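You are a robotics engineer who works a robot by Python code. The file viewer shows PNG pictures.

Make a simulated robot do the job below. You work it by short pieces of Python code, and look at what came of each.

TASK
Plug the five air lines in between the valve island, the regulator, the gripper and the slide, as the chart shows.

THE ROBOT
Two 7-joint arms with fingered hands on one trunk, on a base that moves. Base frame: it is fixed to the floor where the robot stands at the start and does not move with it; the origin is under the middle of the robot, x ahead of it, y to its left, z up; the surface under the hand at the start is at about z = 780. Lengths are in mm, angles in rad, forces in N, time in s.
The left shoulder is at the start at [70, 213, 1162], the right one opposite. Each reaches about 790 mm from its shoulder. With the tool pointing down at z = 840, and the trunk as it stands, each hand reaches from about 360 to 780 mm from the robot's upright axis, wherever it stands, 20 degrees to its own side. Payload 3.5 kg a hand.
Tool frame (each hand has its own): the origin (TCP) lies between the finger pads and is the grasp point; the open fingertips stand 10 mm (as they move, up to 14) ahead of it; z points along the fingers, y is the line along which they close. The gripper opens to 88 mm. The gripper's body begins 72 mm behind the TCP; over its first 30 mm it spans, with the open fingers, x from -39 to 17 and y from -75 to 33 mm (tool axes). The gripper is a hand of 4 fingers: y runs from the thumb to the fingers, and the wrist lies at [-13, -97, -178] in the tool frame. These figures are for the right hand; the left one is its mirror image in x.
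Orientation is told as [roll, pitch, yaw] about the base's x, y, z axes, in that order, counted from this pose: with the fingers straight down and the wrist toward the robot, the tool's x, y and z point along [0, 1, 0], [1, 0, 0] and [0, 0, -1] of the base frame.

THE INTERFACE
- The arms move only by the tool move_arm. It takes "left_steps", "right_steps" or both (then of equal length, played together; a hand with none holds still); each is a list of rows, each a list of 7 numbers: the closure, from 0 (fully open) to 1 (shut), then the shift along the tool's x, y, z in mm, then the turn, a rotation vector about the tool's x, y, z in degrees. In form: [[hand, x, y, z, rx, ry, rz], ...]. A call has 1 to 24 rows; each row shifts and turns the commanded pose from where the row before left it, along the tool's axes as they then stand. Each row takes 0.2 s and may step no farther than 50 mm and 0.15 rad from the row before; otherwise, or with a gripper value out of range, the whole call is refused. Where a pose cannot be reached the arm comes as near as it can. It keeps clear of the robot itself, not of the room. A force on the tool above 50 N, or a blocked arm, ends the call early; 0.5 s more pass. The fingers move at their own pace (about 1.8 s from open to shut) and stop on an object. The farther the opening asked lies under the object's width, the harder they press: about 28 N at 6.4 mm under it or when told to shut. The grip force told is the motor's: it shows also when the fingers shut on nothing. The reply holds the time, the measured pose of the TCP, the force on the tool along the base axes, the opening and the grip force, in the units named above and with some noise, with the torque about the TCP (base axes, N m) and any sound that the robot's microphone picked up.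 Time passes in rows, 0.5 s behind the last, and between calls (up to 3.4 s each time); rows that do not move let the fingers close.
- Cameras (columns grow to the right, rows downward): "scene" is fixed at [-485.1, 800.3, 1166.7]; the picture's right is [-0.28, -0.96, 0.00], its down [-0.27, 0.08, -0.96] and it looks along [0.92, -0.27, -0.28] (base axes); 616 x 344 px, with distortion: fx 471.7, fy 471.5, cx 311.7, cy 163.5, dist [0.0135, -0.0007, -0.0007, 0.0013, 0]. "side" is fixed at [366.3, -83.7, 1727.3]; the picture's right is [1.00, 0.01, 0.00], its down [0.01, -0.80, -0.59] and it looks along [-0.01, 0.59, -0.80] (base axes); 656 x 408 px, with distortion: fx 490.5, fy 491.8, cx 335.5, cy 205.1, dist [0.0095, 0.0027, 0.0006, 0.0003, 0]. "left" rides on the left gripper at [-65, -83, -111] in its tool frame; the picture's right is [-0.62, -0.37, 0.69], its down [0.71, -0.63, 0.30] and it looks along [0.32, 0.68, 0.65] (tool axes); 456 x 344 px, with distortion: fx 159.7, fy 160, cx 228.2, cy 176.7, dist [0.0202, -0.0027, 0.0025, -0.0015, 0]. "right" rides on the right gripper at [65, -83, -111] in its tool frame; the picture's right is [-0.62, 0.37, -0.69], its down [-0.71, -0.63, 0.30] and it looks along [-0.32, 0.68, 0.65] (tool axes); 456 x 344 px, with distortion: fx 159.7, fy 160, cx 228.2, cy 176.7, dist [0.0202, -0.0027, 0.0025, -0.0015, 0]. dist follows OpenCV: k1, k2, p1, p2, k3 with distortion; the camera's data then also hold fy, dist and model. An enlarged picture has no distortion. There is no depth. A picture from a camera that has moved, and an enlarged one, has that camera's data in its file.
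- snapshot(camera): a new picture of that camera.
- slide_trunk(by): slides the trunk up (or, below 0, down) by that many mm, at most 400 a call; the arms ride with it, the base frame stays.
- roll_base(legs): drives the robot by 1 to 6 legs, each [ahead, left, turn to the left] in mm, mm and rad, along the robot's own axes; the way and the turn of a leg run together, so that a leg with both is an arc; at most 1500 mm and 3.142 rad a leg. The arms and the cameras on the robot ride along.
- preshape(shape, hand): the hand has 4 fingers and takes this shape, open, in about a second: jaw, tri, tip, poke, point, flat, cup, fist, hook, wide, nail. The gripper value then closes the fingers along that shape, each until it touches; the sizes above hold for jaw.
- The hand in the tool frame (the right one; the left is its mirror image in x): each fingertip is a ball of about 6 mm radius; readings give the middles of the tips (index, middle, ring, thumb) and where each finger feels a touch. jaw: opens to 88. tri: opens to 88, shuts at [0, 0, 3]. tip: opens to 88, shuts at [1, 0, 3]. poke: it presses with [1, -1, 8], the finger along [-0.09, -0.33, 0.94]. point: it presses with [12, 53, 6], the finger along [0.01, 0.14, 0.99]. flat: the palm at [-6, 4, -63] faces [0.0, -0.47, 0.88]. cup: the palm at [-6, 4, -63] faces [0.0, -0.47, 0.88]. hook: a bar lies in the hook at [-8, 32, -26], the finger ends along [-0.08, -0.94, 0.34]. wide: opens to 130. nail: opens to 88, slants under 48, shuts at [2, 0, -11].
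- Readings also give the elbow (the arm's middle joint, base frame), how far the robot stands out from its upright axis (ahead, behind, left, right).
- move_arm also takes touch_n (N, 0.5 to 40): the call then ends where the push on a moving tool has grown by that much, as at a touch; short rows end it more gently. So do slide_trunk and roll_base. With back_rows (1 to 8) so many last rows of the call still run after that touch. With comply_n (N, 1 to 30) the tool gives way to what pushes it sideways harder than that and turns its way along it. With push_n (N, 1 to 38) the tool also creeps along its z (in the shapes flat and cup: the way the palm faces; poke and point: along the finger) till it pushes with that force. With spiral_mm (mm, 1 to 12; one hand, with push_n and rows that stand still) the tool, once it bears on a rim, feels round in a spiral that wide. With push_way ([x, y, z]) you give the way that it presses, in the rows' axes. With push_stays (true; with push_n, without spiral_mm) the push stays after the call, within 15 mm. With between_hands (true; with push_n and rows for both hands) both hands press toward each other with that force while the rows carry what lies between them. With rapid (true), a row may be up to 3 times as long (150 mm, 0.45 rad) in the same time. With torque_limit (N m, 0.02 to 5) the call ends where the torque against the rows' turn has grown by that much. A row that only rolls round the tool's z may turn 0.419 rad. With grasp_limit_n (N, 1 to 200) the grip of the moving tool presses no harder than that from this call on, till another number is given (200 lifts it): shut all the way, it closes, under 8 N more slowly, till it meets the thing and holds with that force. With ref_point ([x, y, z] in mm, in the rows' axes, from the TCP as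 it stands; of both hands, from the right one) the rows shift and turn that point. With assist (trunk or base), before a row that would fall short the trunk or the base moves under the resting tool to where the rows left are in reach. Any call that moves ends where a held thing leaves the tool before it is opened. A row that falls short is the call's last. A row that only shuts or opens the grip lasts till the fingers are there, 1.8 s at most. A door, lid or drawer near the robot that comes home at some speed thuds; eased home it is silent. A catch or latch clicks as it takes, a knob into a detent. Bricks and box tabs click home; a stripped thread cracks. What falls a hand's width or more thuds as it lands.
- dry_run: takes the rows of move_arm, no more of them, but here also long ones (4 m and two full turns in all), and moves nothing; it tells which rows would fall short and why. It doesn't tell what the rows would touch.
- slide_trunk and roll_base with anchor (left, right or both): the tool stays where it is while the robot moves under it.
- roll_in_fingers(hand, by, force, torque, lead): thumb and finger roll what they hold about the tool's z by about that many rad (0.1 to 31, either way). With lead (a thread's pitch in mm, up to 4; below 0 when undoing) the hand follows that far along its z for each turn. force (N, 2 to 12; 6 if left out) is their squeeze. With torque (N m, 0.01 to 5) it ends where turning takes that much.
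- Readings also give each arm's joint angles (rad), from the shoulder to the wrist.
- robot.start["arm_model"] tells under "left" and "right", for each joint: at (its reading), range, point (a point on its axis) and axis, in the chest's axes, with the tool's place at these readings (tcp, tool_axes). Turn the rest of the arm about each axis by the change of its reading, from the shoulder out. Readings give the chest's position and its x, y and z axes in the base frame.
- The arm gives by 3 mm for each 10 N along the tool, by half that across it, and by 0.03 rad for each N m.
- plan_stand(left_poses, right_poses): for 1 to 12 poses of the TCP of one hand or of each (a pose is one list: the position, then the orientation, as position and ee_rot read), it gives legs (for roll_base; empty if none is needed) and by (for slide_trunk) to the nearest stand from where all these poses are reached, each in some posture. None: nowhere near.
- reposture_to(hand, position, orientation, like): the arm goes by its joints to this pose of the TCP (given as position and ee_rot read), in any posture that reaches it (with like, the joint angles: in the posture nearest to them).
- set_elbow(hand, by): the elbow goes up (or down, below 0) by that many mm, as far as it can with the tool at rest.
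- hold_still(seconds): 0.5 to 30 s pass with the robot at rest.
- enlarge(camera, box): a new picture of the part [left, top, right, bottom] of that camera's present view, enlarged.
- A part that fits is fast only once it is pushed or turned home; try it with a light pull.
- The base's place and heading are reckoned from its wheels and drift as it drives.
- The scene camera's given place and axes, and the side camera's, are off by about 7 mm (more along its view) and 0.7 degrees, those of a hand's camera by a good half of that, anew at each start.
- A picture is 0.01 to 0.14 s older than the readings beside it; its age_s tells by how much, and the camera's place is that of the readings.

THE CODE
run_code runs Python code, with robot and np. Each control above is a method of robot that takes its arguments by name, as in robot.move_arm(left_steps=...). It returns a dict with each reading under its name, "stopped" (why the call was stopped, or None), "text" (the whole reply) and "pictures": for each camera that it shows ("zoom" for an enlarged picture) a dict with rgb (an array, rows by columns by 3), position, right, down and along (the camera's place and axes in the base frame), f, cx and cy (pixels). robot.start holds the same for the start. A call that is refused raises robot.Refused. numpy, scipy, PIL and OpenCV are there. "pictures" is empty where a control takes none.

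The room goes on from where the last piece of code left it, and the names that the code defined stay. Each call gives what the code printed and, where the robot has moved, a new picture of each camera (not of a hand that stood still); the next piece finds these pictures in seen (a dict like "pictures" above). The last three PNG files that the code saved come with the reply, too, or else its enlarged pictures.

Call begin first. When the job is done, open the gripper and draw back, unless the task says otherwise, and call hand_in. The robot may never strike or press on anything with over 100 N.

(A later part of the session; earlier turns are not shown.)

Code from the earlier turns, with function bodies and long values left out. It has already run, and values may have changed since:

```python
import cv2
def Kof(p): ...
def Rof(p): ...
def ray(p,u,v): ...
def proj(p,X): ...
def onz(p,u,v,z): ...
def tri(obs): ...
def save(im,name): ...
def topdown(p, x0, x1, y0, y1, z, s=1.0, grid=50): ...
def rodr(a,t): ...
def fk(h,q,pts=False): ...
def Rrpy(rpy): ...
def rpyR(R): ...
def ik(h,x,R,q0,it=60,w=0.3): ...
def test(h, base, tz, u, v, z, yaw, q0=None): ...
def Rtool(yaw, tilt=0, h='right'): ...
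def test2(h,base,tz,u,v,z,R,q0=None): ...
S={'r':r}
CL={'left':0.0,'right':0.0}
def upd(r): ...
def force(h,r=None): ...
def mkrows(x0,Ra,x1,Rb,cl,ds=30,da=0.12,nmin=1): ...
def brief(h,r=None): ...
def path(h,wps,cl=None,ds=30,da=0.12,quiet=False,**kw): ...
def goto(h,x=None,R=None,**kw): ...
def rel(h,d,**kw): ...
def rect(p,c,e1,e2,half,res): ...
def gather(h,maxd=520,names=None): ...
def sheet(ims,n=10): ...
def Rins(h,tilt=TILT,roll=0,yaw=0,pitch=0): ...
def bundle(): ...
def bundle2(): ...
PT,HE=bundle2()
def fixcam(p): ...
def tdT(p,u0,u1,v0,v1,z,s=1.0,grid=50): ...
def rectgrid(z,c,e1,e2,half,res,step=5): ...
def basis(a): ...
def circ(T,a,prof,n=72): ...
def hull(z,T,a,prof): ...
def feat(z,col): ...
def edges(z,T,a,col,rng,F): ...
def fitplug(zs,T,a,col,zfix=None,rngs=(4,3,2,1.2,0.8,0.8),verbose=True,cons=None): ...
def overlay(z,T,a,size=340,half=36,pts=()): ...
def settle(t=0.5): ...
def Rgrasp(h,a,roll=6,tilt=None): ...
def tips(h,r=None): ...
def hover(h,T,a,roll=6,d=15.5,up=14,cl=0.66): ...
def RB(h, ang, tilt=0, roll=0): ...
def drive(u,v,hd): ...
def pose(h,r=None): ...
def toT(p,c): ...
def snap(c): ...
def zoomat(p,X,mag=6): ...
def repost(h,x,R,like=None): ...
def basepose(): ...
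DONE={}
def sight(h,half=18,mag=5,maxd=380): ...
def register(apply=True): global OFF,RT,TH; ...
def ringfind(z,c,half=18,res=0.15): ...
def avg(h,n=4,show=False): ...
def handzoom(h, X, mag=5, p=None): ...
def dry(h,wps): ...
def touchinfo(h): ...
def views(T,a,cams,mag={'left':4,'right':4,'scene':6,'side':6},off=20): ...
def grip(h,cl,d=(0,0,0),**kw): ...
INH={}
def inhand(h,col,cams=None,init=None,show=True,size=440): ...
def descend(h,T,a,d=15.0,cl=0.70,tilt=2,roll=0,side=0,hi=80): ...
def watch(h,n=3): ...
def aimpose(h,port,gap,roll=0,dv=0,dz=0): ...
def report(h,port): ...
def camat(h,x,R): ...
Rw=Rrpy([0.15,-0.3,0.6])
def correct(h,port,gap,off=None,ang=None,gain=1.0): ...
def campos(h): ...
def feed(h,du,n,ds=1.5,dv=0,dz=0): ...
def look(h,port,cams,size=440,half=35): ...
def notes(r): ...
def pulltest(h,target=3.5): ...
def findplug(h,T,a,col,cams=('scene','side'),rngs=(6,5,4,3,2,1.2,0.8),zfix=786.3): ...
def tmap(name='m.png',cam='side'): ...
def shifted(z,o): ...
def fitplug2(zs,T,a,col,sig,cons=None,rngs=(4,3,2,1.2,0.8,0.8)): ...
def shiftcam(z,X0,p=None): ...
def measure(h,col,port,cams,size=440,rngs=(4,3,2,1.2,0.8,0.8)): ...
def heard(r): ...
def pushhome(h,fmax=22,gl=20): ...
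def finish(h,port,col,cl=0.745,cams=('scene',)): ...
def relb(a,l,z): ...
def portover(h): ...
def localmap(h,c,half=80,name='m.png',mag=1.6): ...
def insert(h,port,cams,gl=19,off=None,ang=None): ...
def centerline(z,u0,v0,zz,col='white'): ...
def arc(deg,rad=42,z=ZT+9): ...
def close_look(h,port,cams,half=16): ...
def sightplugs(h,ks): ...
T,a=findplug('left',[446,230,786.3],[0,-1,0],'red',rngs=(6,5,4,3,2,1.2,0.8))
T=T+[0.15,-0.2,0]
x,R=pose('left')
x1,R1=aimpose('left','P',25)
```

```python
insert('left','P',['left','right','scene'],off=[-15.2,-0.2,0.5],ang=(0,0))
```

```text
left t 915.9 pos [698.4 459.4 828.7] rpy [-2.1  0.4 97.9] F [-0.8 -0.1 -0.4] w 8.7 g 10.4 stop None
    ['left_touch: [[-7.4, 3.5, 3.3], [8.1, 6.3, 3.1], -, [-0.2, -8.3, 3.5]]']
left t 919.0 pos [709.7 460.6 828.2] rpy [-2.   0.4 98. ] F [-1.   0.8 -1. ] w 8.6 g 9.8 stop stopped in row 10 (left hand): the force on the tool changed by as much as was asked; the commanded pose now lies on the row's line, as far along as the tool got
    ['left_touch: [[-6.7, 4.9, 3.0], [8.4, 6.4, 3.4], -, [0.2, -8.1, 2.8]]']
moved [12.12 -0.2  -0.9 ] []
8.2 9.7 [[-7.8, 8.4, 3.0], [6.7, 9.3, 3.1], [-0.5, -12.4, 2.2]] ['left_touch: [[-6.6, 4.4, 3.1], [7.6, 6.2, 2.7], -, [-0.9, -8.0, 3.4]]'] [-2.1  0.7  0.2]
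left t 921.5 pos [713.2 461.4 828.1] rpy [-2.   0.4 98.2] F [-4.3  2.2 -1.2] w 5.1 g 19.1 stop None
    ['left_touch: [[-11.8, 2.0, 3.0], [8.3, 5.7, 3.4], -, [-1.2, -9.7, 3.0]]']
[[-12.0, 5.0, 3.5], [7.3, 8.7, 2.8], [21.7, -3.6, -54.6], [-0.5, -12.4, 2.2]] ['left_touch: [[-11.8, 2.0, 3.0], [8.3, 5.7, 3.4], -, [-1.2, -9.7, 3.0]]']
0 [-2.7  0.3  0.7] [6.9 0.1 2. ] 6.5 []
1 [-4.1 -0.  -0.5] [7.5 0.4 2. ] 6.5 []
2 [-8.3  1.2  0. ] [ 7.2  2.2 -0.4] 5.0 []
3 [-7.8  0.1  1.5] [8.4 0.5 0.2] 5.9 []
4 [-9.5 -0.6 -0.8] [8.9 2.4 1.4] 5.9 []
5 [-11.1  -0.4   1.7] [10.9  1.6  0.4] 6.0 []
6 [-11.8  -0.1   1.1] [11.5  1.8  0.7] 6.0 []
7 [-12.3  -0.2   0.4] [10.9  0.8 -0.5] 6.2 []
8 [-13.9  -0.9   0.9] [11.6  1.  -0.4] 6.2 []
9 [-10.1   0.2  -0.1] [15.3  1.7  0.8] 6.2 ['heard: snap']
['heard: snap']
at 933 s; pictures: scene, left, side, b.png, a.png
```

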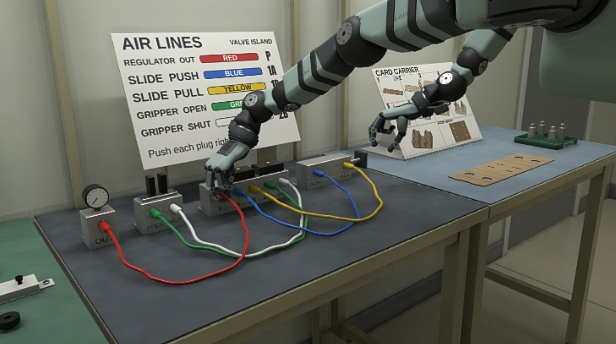

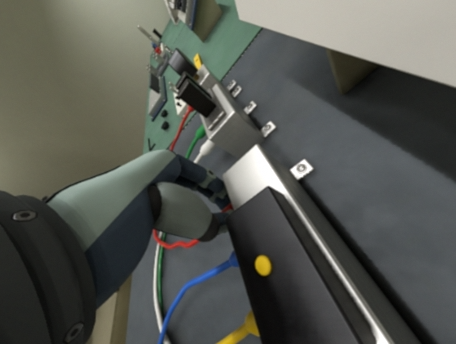

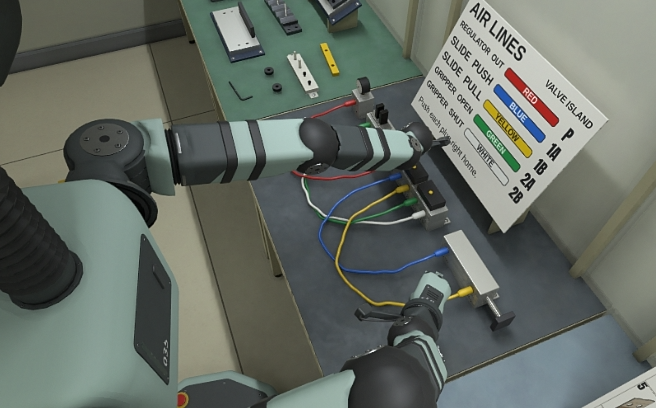

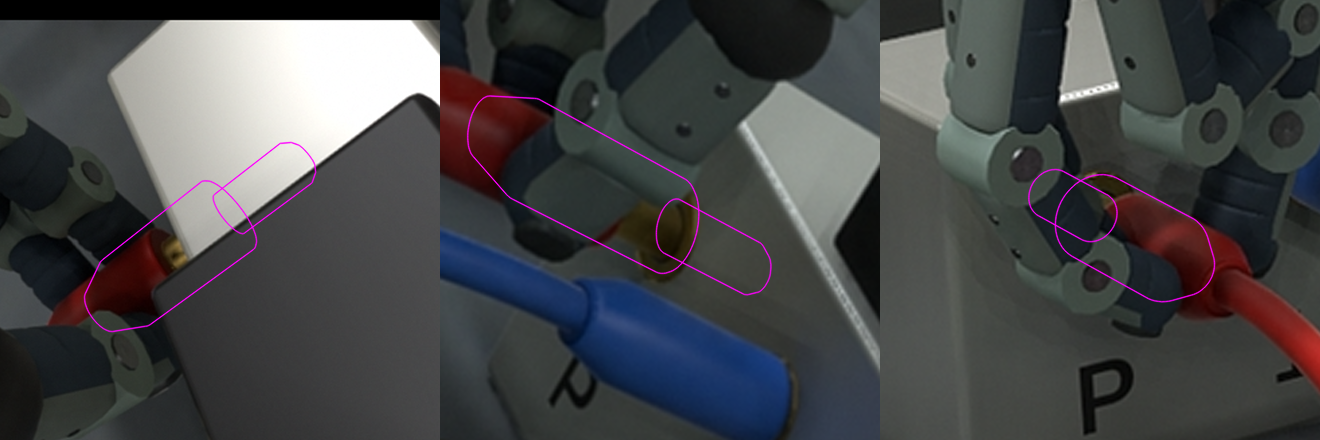

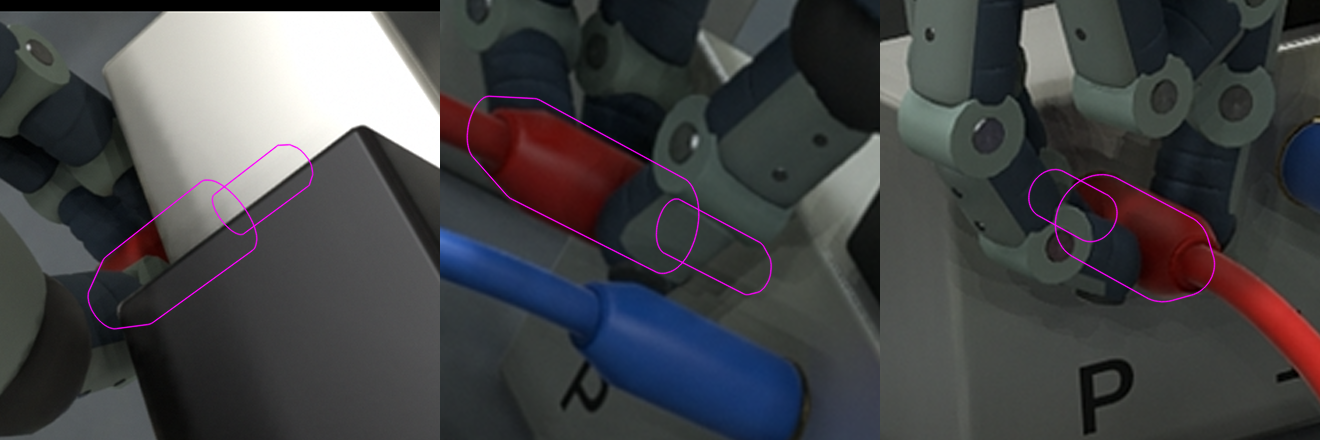

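```python
import inspect
print(brief('left'))
r=finish('left','P','red',cams=('right','scene'))
print(r)
print(DONE)
```

```text
left t 932.9 pos [724.  459.7 829.2] rpy [-1.7  0.4 97.9] F [-10.1   0.2  -0.1] w 6.2 g 18.7 stop None
    ['left_touch: [[-3.6, 4.3, 3.2], [9.2, 6.3, 2.9], -, [0.8, -8.1, 2.6]]']
None
pull [-2.5  0.  -0.8] [724.4 459.5 829.4]
pull [-1.6 -0.6 -2. ] [721.4 458.9 828.4]
pull [ 0.6 -2.3 -1.3] [719.7 459.6 828.6]
pull [ 4.1 -1.  -1.1] [719.6 459.5 828.8]
left t 940.1 pos [718.6 458.3 829.3] rpy [-2.2  0.6 97.7] F [ 0.1 -0.5 -0.1] w 22.7 g 0.1 stop None
[[-6.6, 18.4, 3.5], [7.4, 18.1, 2.8], [20.8, -5.9, -46.9], [-0.5, -18.2, 3.5]] []
[]
[]
left t 942.7 pos [704.2 459.9 893.3] rpy [-2.2  0.6 97.7] F [-0.8 -0.6  0.1] w 22.7 g 0.1 stop None
[]
None
{'2B': 'white', '2A': 'green', 'PUSH': 'blue', 'PULL': 'yellow', '1A': 'blue', '1B': 'yellow', 'OPEN': 'green', 'SHUT': 'white', 'OUT': 'red', 'P': 'red'}
at 943 s; pictures: scene, left, side, b.png
```

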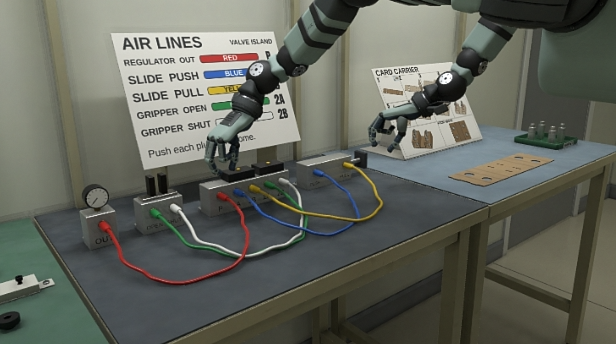

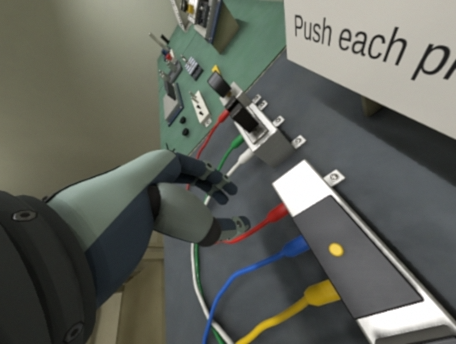

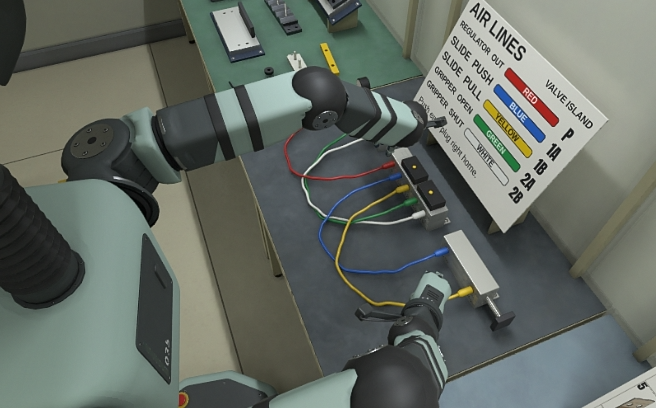

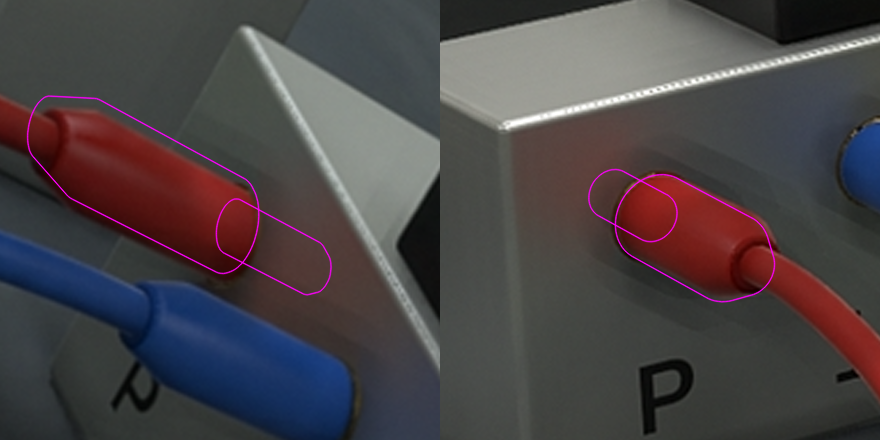

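```python
print(pose('left'),pose('right'))
```

```text
(array([704.177, 459.858, 893.345]), array([[-0.99 , -0.134,  0.04 ],
       [-0.134,  0.991, -0.005],
       [-0.039, -0.01 , -0.999]])) (array([609.437,  89.431, 898.545]), array([[-0.593,  0.789,  0.159],
       [ 0.793,  0.539,  0.285],
       [ 0.139,  0.295, -0.945]]))
at 943 s; pictures: none, as the robot has not moved
```

```python
xl,Rl=pose('left'); xr,Rr=pose('right')
dry('left',[(xl+[-20,0,80],Rl),(np.array([560,440,1000.]),Rl)])
dry('right',[(xr+[0,0,80],Rr),(np.array([520,20,1000.]),Rr)])
r=goto('left',xl+[-20,0,80],Rl); 
r=goto('right',xr+[0,0,80],Rr)
```

```text
every row is in reach
every row is in reach
left t 943.9 pos [683.5 460.2 972.8] rpy [-2.2  0.6 97.7] F [-1.1 -0.6  0.4] w 22.7 g 0.1 stop None
right t 944.9 pos [609.1  91.5 980. ] rpy [  8.4 -17.1  34.3] F [ 0.7 -0.7  0.1] w 25.9 g 0.0 stop None
at 945 s; pictures: scene, right, left, side
```

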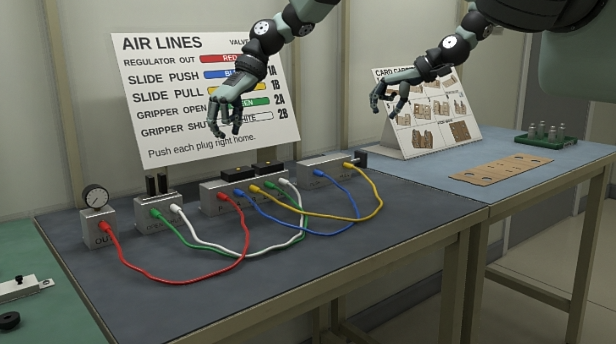

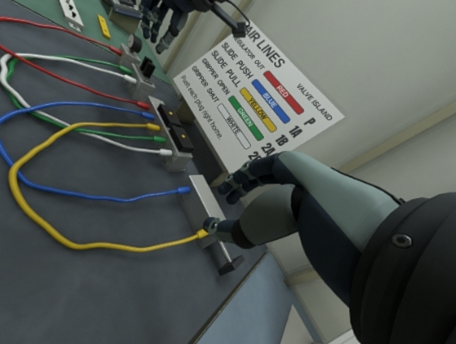

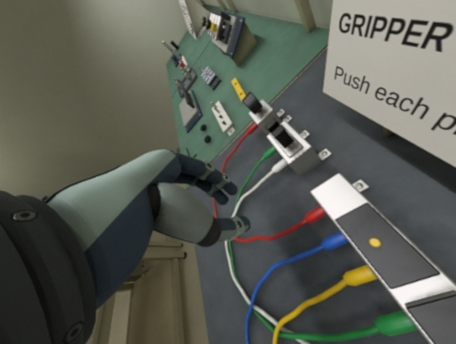

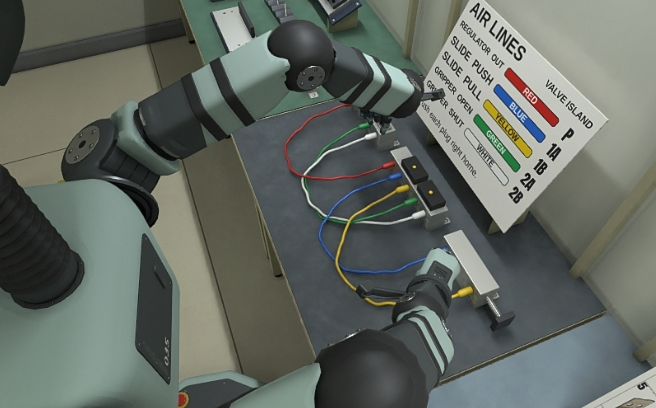

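```python
r=goto('left',np.array([540,430,1000.]),Rl,cl=0.0)
r=goto('right',np.array([500,10,1000.]),Rr,cl=0.0)
names=['OUT','OPEN','SHUT','P','1A','1B','2A','2B','PUSH','PULL']
for c,fn in (('scene','a.png'),('side','b.png')):
    p=snap(c); ims=[]
    for n in names:
        z=zoomat(p,PT[n]+[-12,0,0],6); ims.append(overlay(z,PT[n]+[16,0,0],np.array([1.,0,0]),300,35))
    save(np.vstack([np.hstack(ims[:5]),np.hstack(ims[5:])]),fn)
```

```text
left t 946.4 pos [541.3 431.5 997.3] rpy [-2.2  0.5 97.7] F [-0.4 -0.1  0.9] w 87.1 g 0.2 stop None
right t 948.0 pos [ 500.1    9.6 1001.1] rpy [  8.3 -17.1  34.4] F [-0.4  0.1 -0.3] w 82.6 g 0.0 stop None
at 948 s; pictures: scene, right, left, side, a.png, b.png
```

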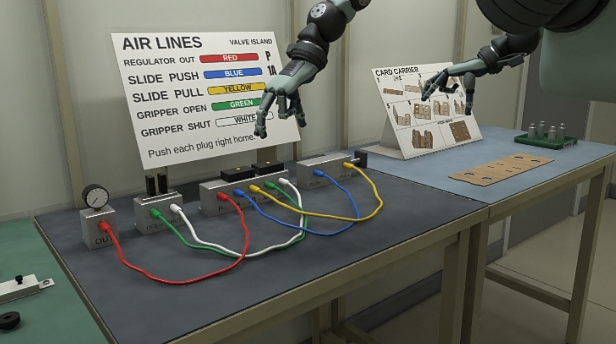

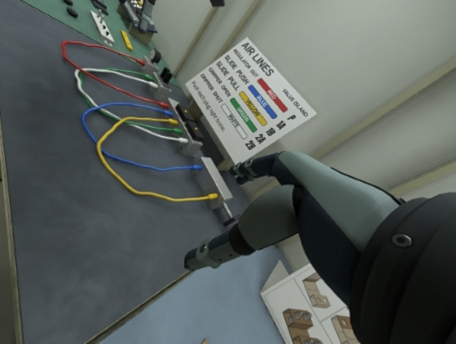

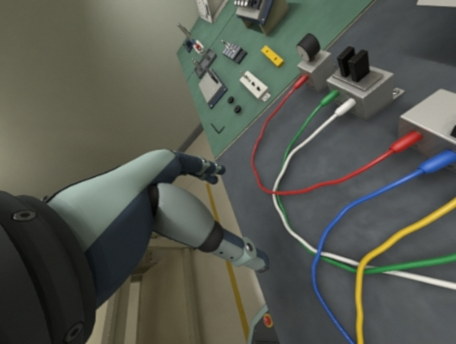

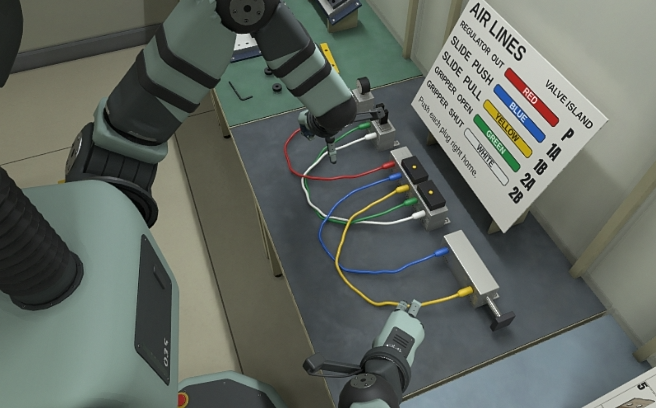

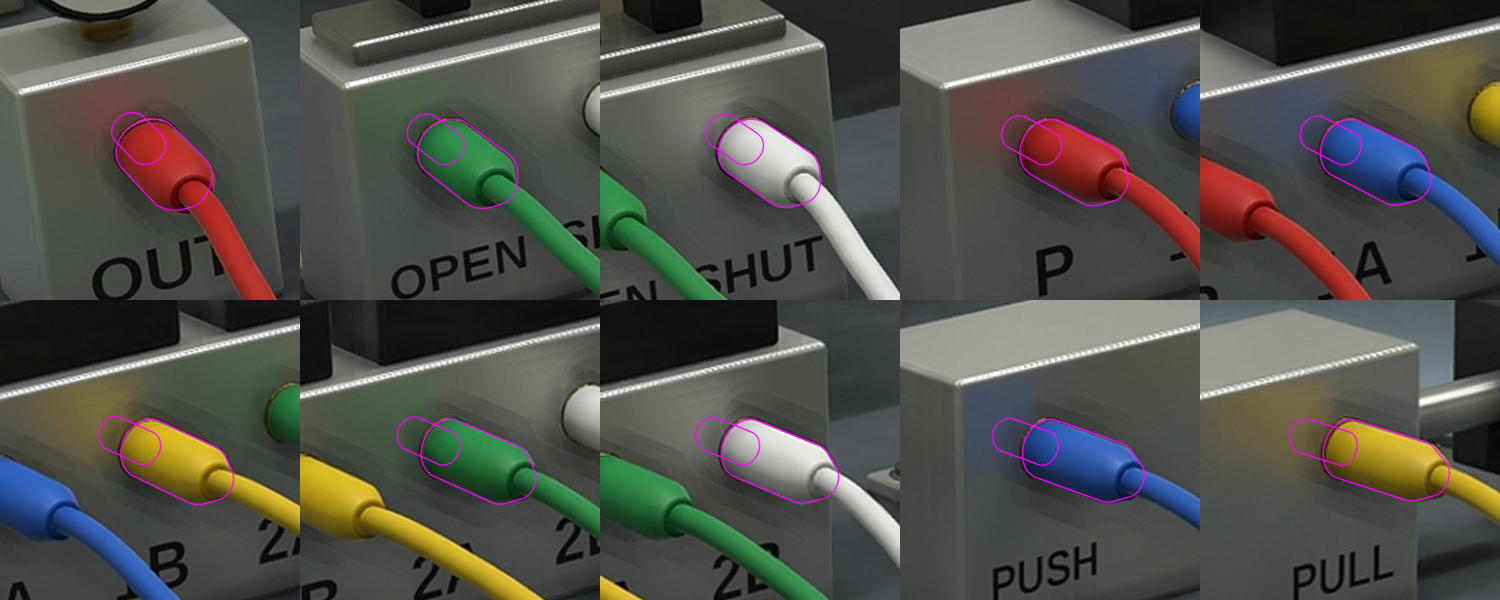

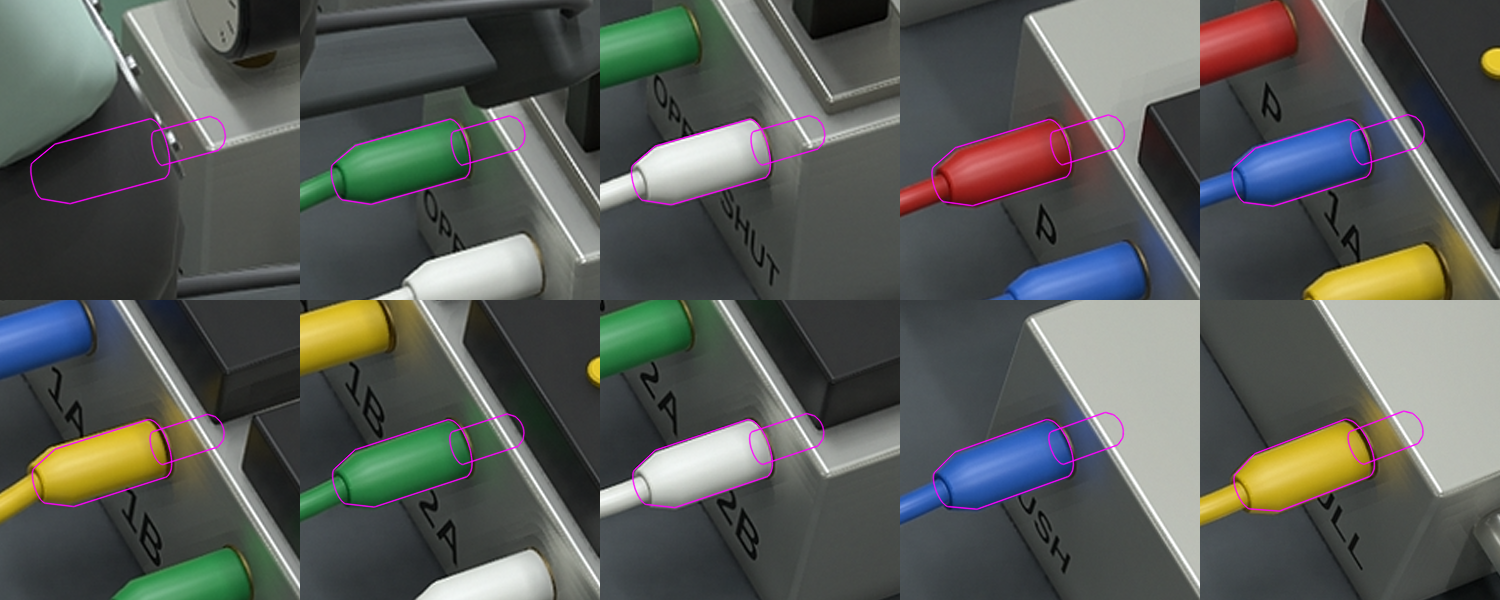

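```python
dry('left',[(np.array([450,400,1000.]),Rl)])
r=goto('left',np.array([450,400,1000.]),Rl,cl=0.0)
robot.hold_still(seconds=3)
ims=[]
p=snap('side')
for n in ('OUT','OPEN','P'):
    z=zoomat(p,PT[n]+[-12,0,0],6); ims.append(overlay(z,PT[n]+[16,0,0],np.array([1.,0,0]),440,30))
save(np.hstack(ims),'a.png')
z=robot.enlarge(camera='side',box=[330,70,410,150])
from PIL import Image
Image.fromarray(z['pictures']['zoom']['rgb']).save('b.png')
```

```text
every row is in reach
left t 949.9 pos [ 449.   398.1 1000.9] rpy [-2.2  0.5 97.7] F [ 0.1 -0.3 -0.2] w 87.1 g 0.1 stop None
at 953 s; pictures: scene, left, side, a.png, b.png
```

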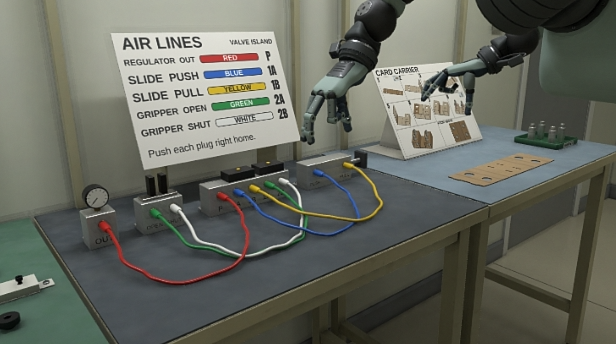

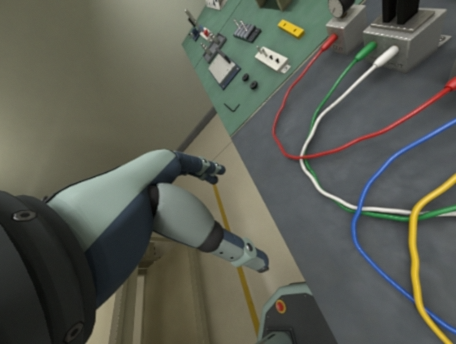

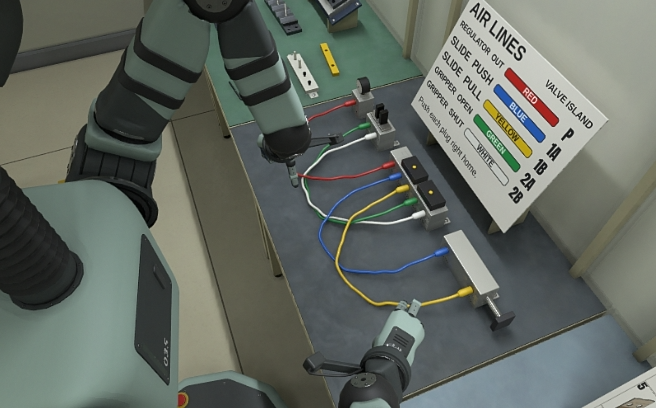

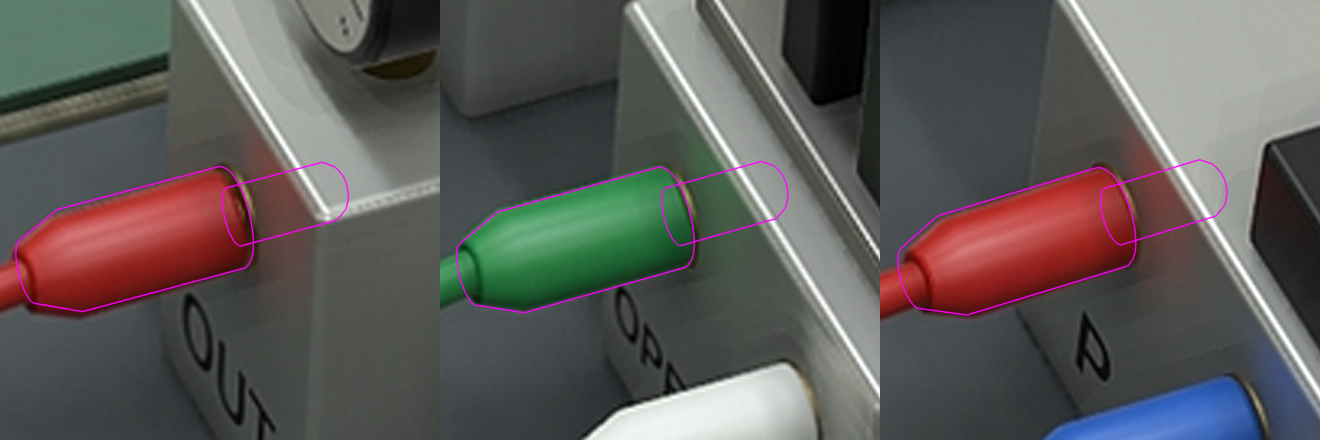

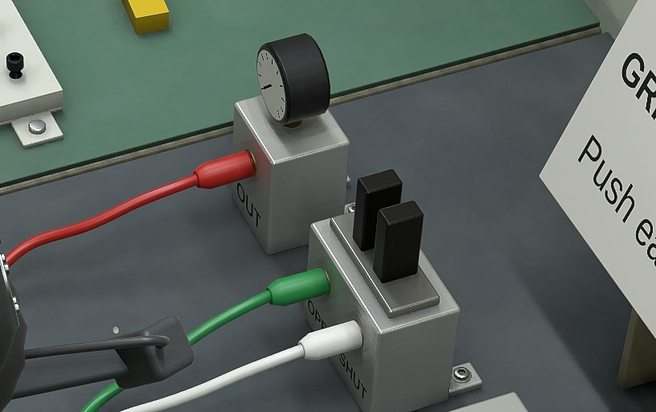

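```python
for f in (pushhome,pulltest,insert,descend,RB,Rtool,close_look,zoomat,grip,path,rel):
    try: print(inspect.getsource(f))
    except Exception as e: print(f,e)
print(PT)
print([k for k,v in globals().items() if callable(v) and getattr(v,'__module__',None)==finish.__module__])
p=snap('side'); ims=[]
for n in names:
    z=zoomat(p,PT[n]+[-3,0,0],6); ims.append(overlay(z,PT[n]+[300,0,0],np.array([1.,0,0]),300,14))
```

```text
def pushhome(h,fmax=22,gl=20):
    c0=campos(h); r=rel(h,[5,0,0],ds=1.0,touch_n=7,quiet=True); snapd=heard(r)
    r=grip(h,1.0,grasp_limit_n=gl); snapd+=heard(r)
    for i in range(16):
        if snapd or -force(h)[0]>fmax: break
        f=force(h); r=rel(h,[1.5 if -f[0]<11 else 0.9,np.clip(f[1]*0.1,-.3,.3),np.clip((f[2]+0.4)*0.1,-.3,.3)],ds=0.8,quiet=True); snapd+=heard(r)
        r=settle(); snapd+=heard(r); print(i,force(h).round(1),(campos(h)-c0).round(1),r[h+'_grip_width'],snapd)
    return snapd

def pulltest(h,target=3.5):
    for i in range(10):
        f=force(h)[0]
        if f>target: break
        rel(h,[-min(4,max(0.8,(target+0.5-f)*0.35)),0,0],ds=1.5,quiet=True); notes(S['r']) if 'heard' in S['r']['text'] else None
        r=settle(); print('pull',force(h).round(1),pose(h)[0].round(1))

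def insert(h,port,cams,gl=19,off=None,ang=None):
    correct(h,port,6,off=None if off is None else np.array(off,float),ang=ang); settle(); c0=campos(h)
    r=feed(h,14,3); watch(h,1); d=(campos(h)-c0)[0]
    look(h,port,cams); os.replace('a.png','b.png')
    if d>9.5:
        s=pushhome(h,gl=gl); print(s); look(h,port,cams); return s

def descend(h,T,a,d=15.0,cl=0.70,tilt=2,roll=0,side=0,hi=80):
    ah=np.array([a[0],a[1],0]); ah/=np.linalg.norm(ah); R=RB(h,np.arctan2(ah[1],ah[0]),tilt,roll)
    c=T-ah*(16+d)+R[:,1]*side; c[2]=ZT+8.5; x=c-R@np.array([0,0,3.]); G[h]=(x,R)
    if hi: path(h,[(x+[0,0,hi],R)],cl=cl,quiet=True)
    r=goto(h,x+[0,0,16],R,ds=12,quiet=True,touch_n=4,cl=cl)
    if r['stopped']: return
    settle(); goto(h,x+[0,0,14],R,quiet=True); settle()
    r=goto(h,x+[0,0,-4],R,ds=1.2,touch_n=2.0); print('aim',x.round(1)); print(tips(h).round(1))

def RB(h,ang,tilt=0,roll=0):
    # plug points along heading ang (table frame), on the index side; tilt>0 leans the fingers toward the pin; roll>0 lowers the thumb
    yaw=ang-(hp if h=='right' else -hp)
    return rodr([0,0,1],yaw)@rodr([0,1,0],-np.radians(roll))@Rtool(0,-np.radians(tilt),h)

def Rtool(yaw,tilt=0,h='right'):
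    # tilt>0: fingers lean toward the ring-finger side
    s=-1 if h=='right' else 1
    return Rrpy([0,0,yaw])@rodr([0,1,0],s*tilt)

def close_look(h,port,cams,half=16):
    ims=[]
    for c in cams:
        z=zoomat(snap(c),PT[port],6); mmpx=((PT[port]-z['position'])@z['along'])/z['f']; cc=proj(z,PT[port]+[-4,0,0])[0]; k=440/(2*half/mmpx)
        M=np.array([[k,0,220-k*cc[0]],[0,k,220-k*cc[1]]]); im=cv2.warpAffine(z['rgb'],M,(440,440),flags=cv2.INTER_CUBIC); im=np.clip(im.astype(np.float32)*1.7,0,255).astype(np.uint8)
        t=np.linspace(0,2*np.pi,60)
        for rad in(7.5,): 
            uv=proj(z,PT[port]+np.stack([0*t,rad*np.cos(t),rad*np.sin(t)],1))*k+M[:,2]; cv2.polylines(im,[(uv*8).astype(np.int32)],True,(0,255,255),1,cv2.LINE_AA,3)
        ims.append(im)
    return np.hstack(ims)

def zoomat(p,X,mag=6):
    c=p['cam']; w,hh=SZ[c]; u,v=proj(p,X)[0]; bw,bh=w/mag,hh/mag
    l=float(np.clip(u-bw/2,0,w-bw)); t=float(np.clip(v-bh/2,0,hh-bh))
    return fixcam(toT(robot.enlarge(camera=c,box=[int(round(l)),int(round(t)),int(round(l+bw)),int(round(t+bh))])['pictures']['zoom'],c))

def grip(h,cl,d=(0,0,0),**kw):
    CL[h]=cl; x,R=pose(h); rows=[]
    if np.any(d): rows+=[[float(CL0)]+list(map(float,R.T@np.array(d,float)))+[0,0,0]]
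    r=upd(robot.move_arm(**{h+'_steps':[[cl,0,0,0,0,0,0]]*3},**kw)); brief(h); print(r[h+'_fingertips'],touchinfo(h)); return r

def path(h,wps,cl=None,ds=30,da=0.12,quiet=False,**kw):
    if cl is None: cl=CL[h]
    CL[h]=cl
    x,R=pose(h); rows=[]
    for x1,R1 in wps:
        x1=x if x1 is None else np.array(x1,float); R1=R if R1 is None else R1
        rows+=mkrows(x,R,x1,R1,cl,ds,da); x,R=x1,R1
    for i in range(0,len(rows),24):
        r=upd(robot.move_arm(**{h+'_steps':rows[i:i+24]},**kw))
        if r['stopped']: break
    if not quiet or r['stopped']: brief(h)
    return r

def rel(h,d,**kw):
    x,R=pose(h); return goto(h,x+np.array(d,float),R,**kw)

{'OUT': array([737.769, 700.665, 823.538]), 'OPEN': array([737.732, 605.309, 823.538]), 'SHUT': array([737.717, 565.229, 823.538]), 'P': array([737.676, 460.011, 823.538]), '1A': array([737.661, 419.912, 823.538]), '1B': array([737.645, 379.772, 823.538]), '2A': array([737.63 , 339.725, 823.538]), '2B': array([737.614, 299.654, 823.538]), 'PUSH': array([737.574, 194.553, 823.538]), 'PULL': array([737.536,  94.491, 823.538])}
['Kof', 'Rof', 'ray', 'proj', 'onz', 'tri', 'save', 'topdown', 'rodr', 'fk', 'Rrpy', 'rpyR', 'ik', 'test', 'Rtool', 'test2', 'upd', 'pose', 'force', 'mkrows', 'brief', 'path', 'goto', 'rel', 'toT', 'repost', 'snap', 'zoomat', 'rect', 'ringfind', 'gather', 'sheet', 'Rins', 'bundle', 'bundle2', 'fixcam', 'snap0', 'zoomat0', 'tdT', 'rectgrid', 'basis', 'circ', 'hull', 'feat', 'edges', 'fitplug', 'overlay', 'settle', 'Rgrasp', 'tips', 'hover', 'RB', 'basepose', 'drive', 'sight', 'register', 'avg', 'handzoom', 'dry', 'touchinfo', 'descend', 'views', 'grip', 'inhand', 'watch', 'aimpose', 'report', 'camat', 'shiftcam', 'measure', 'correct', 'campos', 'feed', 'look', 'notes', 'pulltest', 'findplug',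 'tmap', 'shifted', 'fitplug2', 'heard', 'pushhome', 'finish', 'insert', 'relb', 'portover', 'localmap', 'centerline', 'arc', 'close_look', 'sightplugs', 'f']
at 953 s; pictures: 1862_zoom.png, 1863_zoom.png, 1864_zoom.png
```

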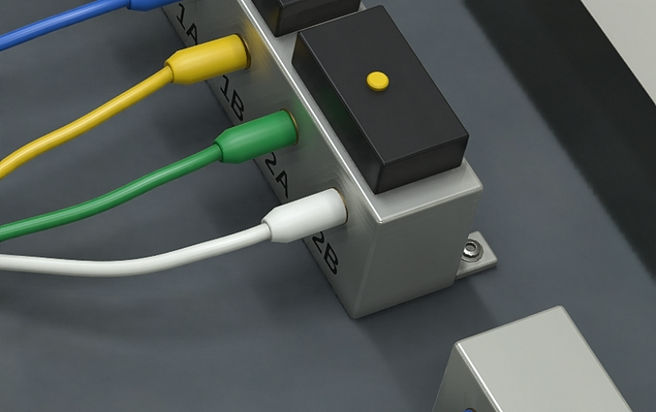

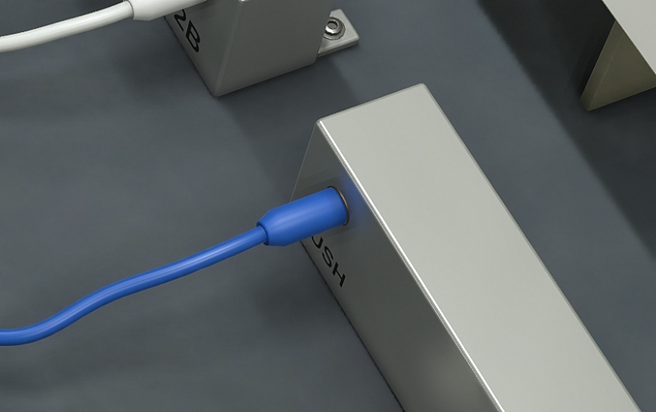

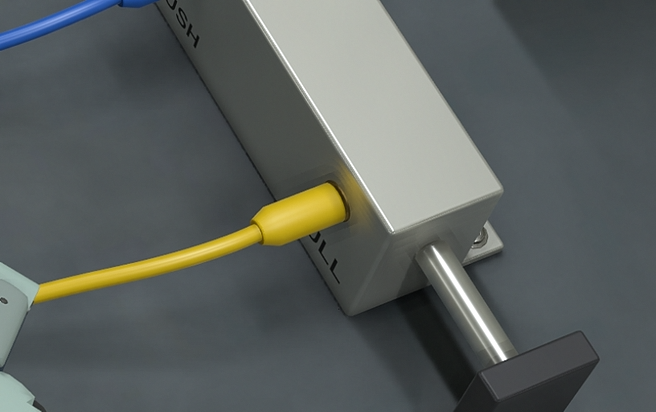

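```python
ims=[]
for n in names:
    acc=[]
    for k_ in range(3):
        z=zoomat(p,PT[n],6)
        mmpx=((PT[n]-z['position'])@z['along'])/z['f']; cc=proj(z,PT[n]+[-3,0,0])[0]; k=300/(2*13/mmpx)
        M=np.array([[k,0,150-k*cc[0]],[0,k,150-k*cc[1]]]); acc.append(cv2.warpAffine(z['rgb'],M,(300,300),flags=cv2.INTER_CUBIC).astype(np.float32))
    im=np.clip(np.mean(acc,0)*1.4,0,255).astype(np.uint8).copy(); cv2.putText(im,n,(5,20),0,0.7,(255,255,255),2); ims.append(im)
save(np.vstack([np.hstack(ims[:5]),np.hstack(ims[5:])]),'a.png')
```

```text
at 953 s; pictures: a.png
```

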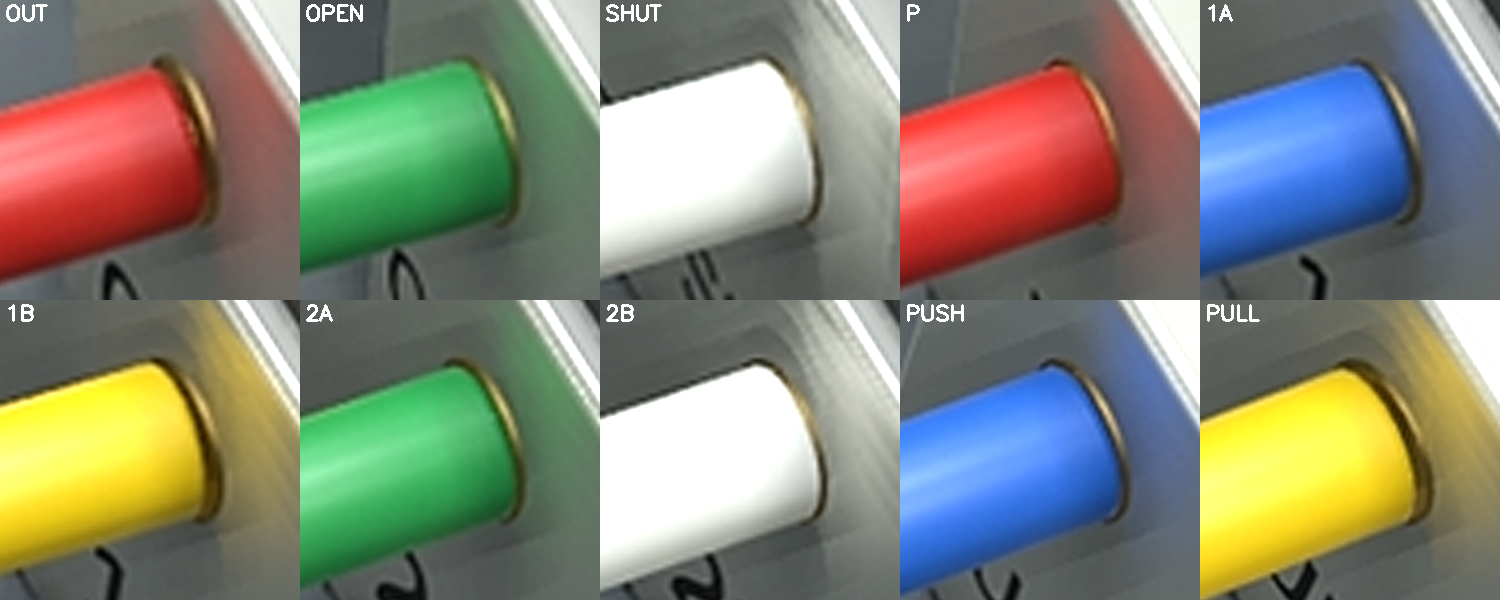

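```python
for h in ('left','right'):
    for n in ('PULL','1B','OUT'):
        R=RB(h,0,2); x=PT[n]+[-15.5,0,4.7]
        print(h,n,end=' '); dry(h,[(x+[-20,0,90],R),(x,R)])
print(basepose(), CL)
print(S['r']['text'])
```

```text
left PULL left hand would fall short: row 3, 4 (row 3: the arm would meet the robot's body; short by 89.0 mm and 0.035 rad; no clear posture reaches the last pose from here; it does with the base 100.0 mm ahead and 0.0 to the left; it does with the tool turned by [-0.175, -0.489, -0.017] rad about the base axes; with assist the robot looks for a place from which the rows are in reach)
left 1B every row is in reach
left OUT left hand would fall short: row 3, 4 (row 3: the arm is stretched; short by 6.0 mm and 0.0 rad; no clear posture reaches the last pose from here; it does with the base 71.0 mm ahead and 71.0 to the left; with assist the robot looks for a place from which the rows are in reach)
right PULL right hand would fall short: row 3, 4, 5 (row 3: joint 2, 5 at its end (1 is at the shoulder); short by 18.0 mm and 0.175 rad; no clear posture reaches the last pose from here; it does with the base 212.0 mm ahead and 212.0 to the left; with assist the robot looks for a place from which the rows are in reach)
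right 1B right hand would fall short: row 2, 3, 4, 5 (row 2: joint 2, 5 at its end (1 is at the shoulder); short by 18.0 mm and 0.087 rad; no clear posture reaches the last pose from here; it does with the base 0.0 mm ahead and 450.0 to the left and the trunk moved by -300.0; with assist the robot looks for a place from which the rows are in reach)
right OUT right hand would fall short: row 2, 3, 4, 5 (row 2: the arm would meet the robot's body; short by 121.0 mm and 0.367 rad; no clear posture reaches the last pose from here; with assist the robot looks for a place from which the rows are in reach)
[ 76.37  105.909  -0.199] {'left': 0.0, 'right': 0.0}
time: 949.9
left_position: [236.4, 566.7, 1000.9]
left_ee_rot: [-0.039, 0.008, 2.156]
left_wrist_force: [0.2, -0.2, -0.2]
left_moment: [-0.05, 0.02, 0.01]
left_grip_width: 87.1
left_grasp_force: 0.1
left_shape: tri
left_fingertips: [[-8.4, 51.1, 2.5], [8.0, 49.1, 2.9], [21.9, -6.4, -46.1], [-1.0, -51.0, 1.7]]
left_joint angles: [2.573, 0.122, 0.042, 2.433, 0.77, -0.248, 1.74]
left_elbow: [209.6, 442.2, 1450.9]
right_position: [451.4, 239.0, 1001.3]
right_ee_rot: [0.144, -0.298, 1.052]
right_wrist_force: [-0.3, -0.6, -0.5]
right_moment: [0.01, 0.01, 0.02]
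right_grip_width: 82.6
right_grasp_force: 0.1
right_shape: tri
right_fingertips: [[7.2, 49.6, 1.9], [-6.6, 49.6, 4.5], [-20.7, -6.0, -46.9], [0.1, -49.8, 1.2]]
right_joint angles: [2.311, 0.195, 0.264, 2.236, -0.485, 0.44, -0.915]
right_elbow: [388.2, -38.5, 1396.4]
left joints allow a turn about the tool's z of: [0.175, -2.094]
trunk travel left (down, up): [-782.0, 58.0]
robot x, y, heading: [28.3, 141.4, 0.252]
stands out: [486.0, 265.0, 423.0, 322.0]
chest position: [31.4, 140.2, 1219.4]
chest axes: [[0.9679, 0.2514, -0.0028], [-0.2514, 0.9679, -0.0003], [0.0026, 0.001, 1.0]]
at 953 s; pictures: scene, side
```

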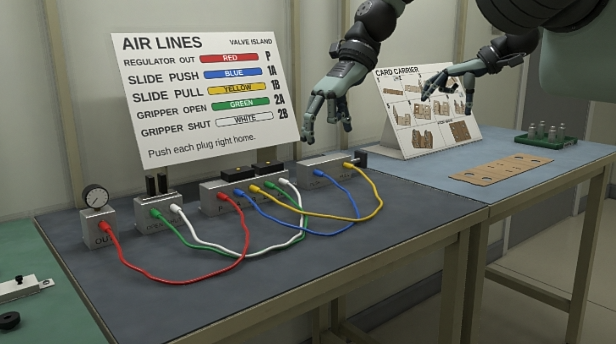

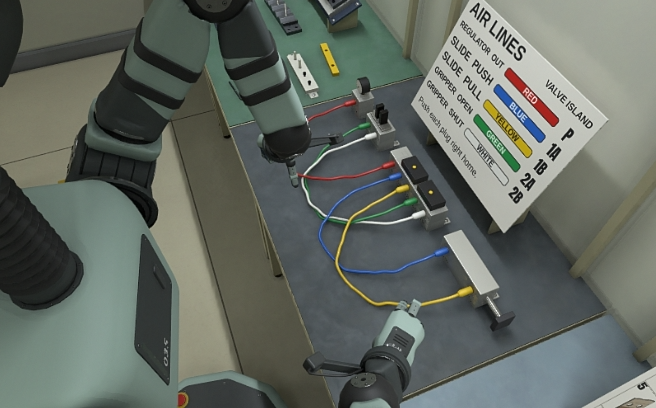

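```python
h='left'
R1=rodr([0,0,1],np.radians(-3.5))@Rl
x1=PT['1B']+[-19,-0.5,5.5]
goto(h,np.array([600,385,960.]),R1,cl=0.745,quiet=True)
goto(h,x1+[-12,0,70],R1); settle()
goto(h,x1+[-2,0,30],R1,ds=8,touch_n=3); settle(); brief(h)
print(tips(h).round(1))
look(h,'1B',['scene','left'],half=45)
```

```text
left t 956.1 pos [706.8 381.  898.7] rpy [-2.2  0.6 94.3] F [ 0.1  0.9 -0.3] w 23.5 g 0.1 stop None
left t 959.3 pos [715.2 379.9 860.1] rpy [-2.3  0.7 94.3] F [0.8 0.8 0.2] w 23.5 g 0.0 stop None
left t 959.8 pos [715.  379.6 860.3] rpy [-2.3  0.7 94.3] F [-0.2 -0.1 -0.1] w 23.5 g 0.0 stop None
[[719.5 397.6 857.3]
 [705.3 395.8 857.3]
 [691.8 372.1 905.6]
 [717.  361.3 858.5]]
at 960 s; pictures: scene, left, side, a.png
```

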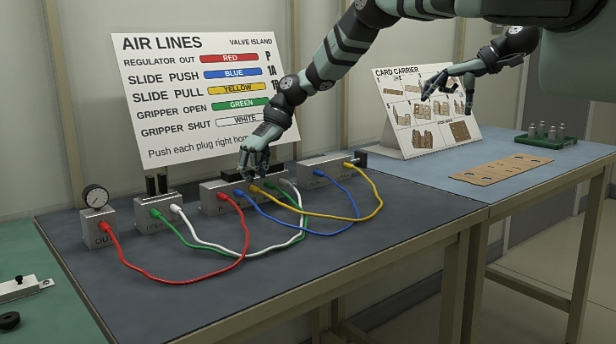

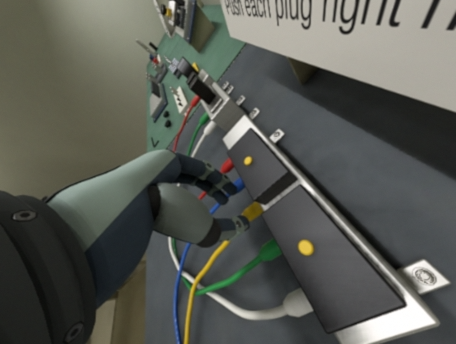

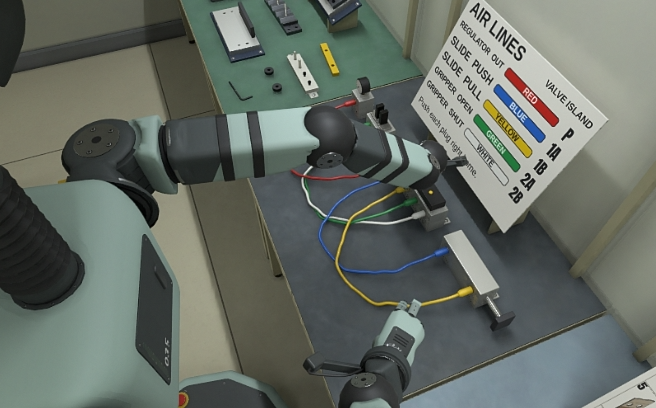

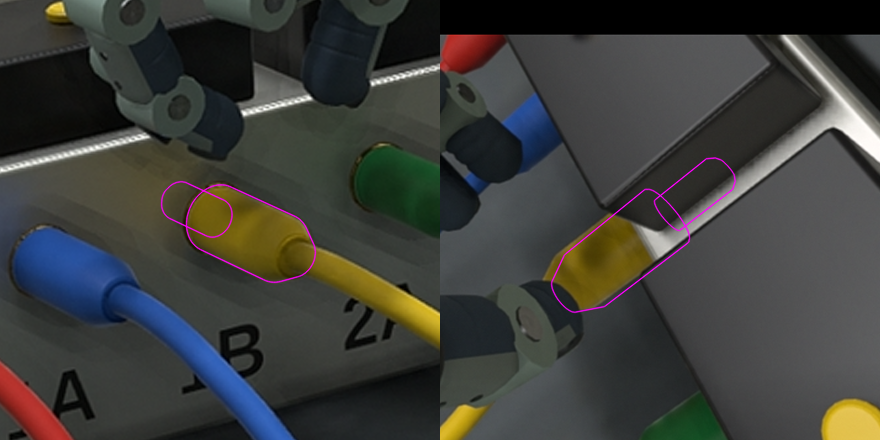

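```python
r=goto(h,x1+[1,0,0],R1,ds=3,touch_n=2.5); notes(r); settle(); brief(h); print(tips(h).round(1))
if not r['stopped']:
    r=grip(h,1.0,grasp_limit_n=19); notes(r); settle(); brief(h)
look(h,'1B',['scene'],half=45)
```

```text
left t 962.4 pos [722.  379.4 826.8] rpy [-2.   0.5 94.2] F [0.3 0.3 0. ] w 23.5 g 0.1 stop None
    ['left_touch: [-, [6.8, 33.6, -1.3], -, -]']
[]
left t 962.9 pos [722.  379.2 826.7] rpy [-1.9  0.4 94. ] F [-1.2 -0.3 -0.3] w 23.5 g 0.0 stop None
    ['left_touch: [-, [6.2, 33.7, -0.9], -, -]']
[[726.6 397.2 823.8]
 [712.4 395.5 823.8]
 [699.1 371.5 872.1]
 [723.9 360.9 824.8]]
left t 964.7 pos [721.9 379.3 826.3] rpy [-1.9  0.5 94. ] F [-1.3 -0.2  0.5] w 7.2 g 18.7 stop None
    ['left_touch: [[-7.4, 6.3, 2.3], [5.8, 7.0, 3.2], -, [-0.8, -7.4, 2.6]]']
[[-7.1, 9.2, 2.8], [5.9, 10.0, 3.0], [21.2, -6.4, -51.8], [-0.3, -9.8, 1.9]] ['left_touch: [[-7.4, 6.3, 2.3], [5.8, 7.0, 3.2], -, [-0.8, -7.4, 2.6]]']
[]
left t 965.2 pos [721.9 379.3 826.3] rpy [-1.9  0.4 94. ] F [ 0.6 -1.2 -0.1] w 7.2 g 19.9 stop None
    ['left_touch: [[-7.0, 6.4, 2.9], [5.5, 7.2, 3.2], -, [-0.3, -7.6, 2.7]]']
at 965 s; pictures: scene, left, side, a.png
```

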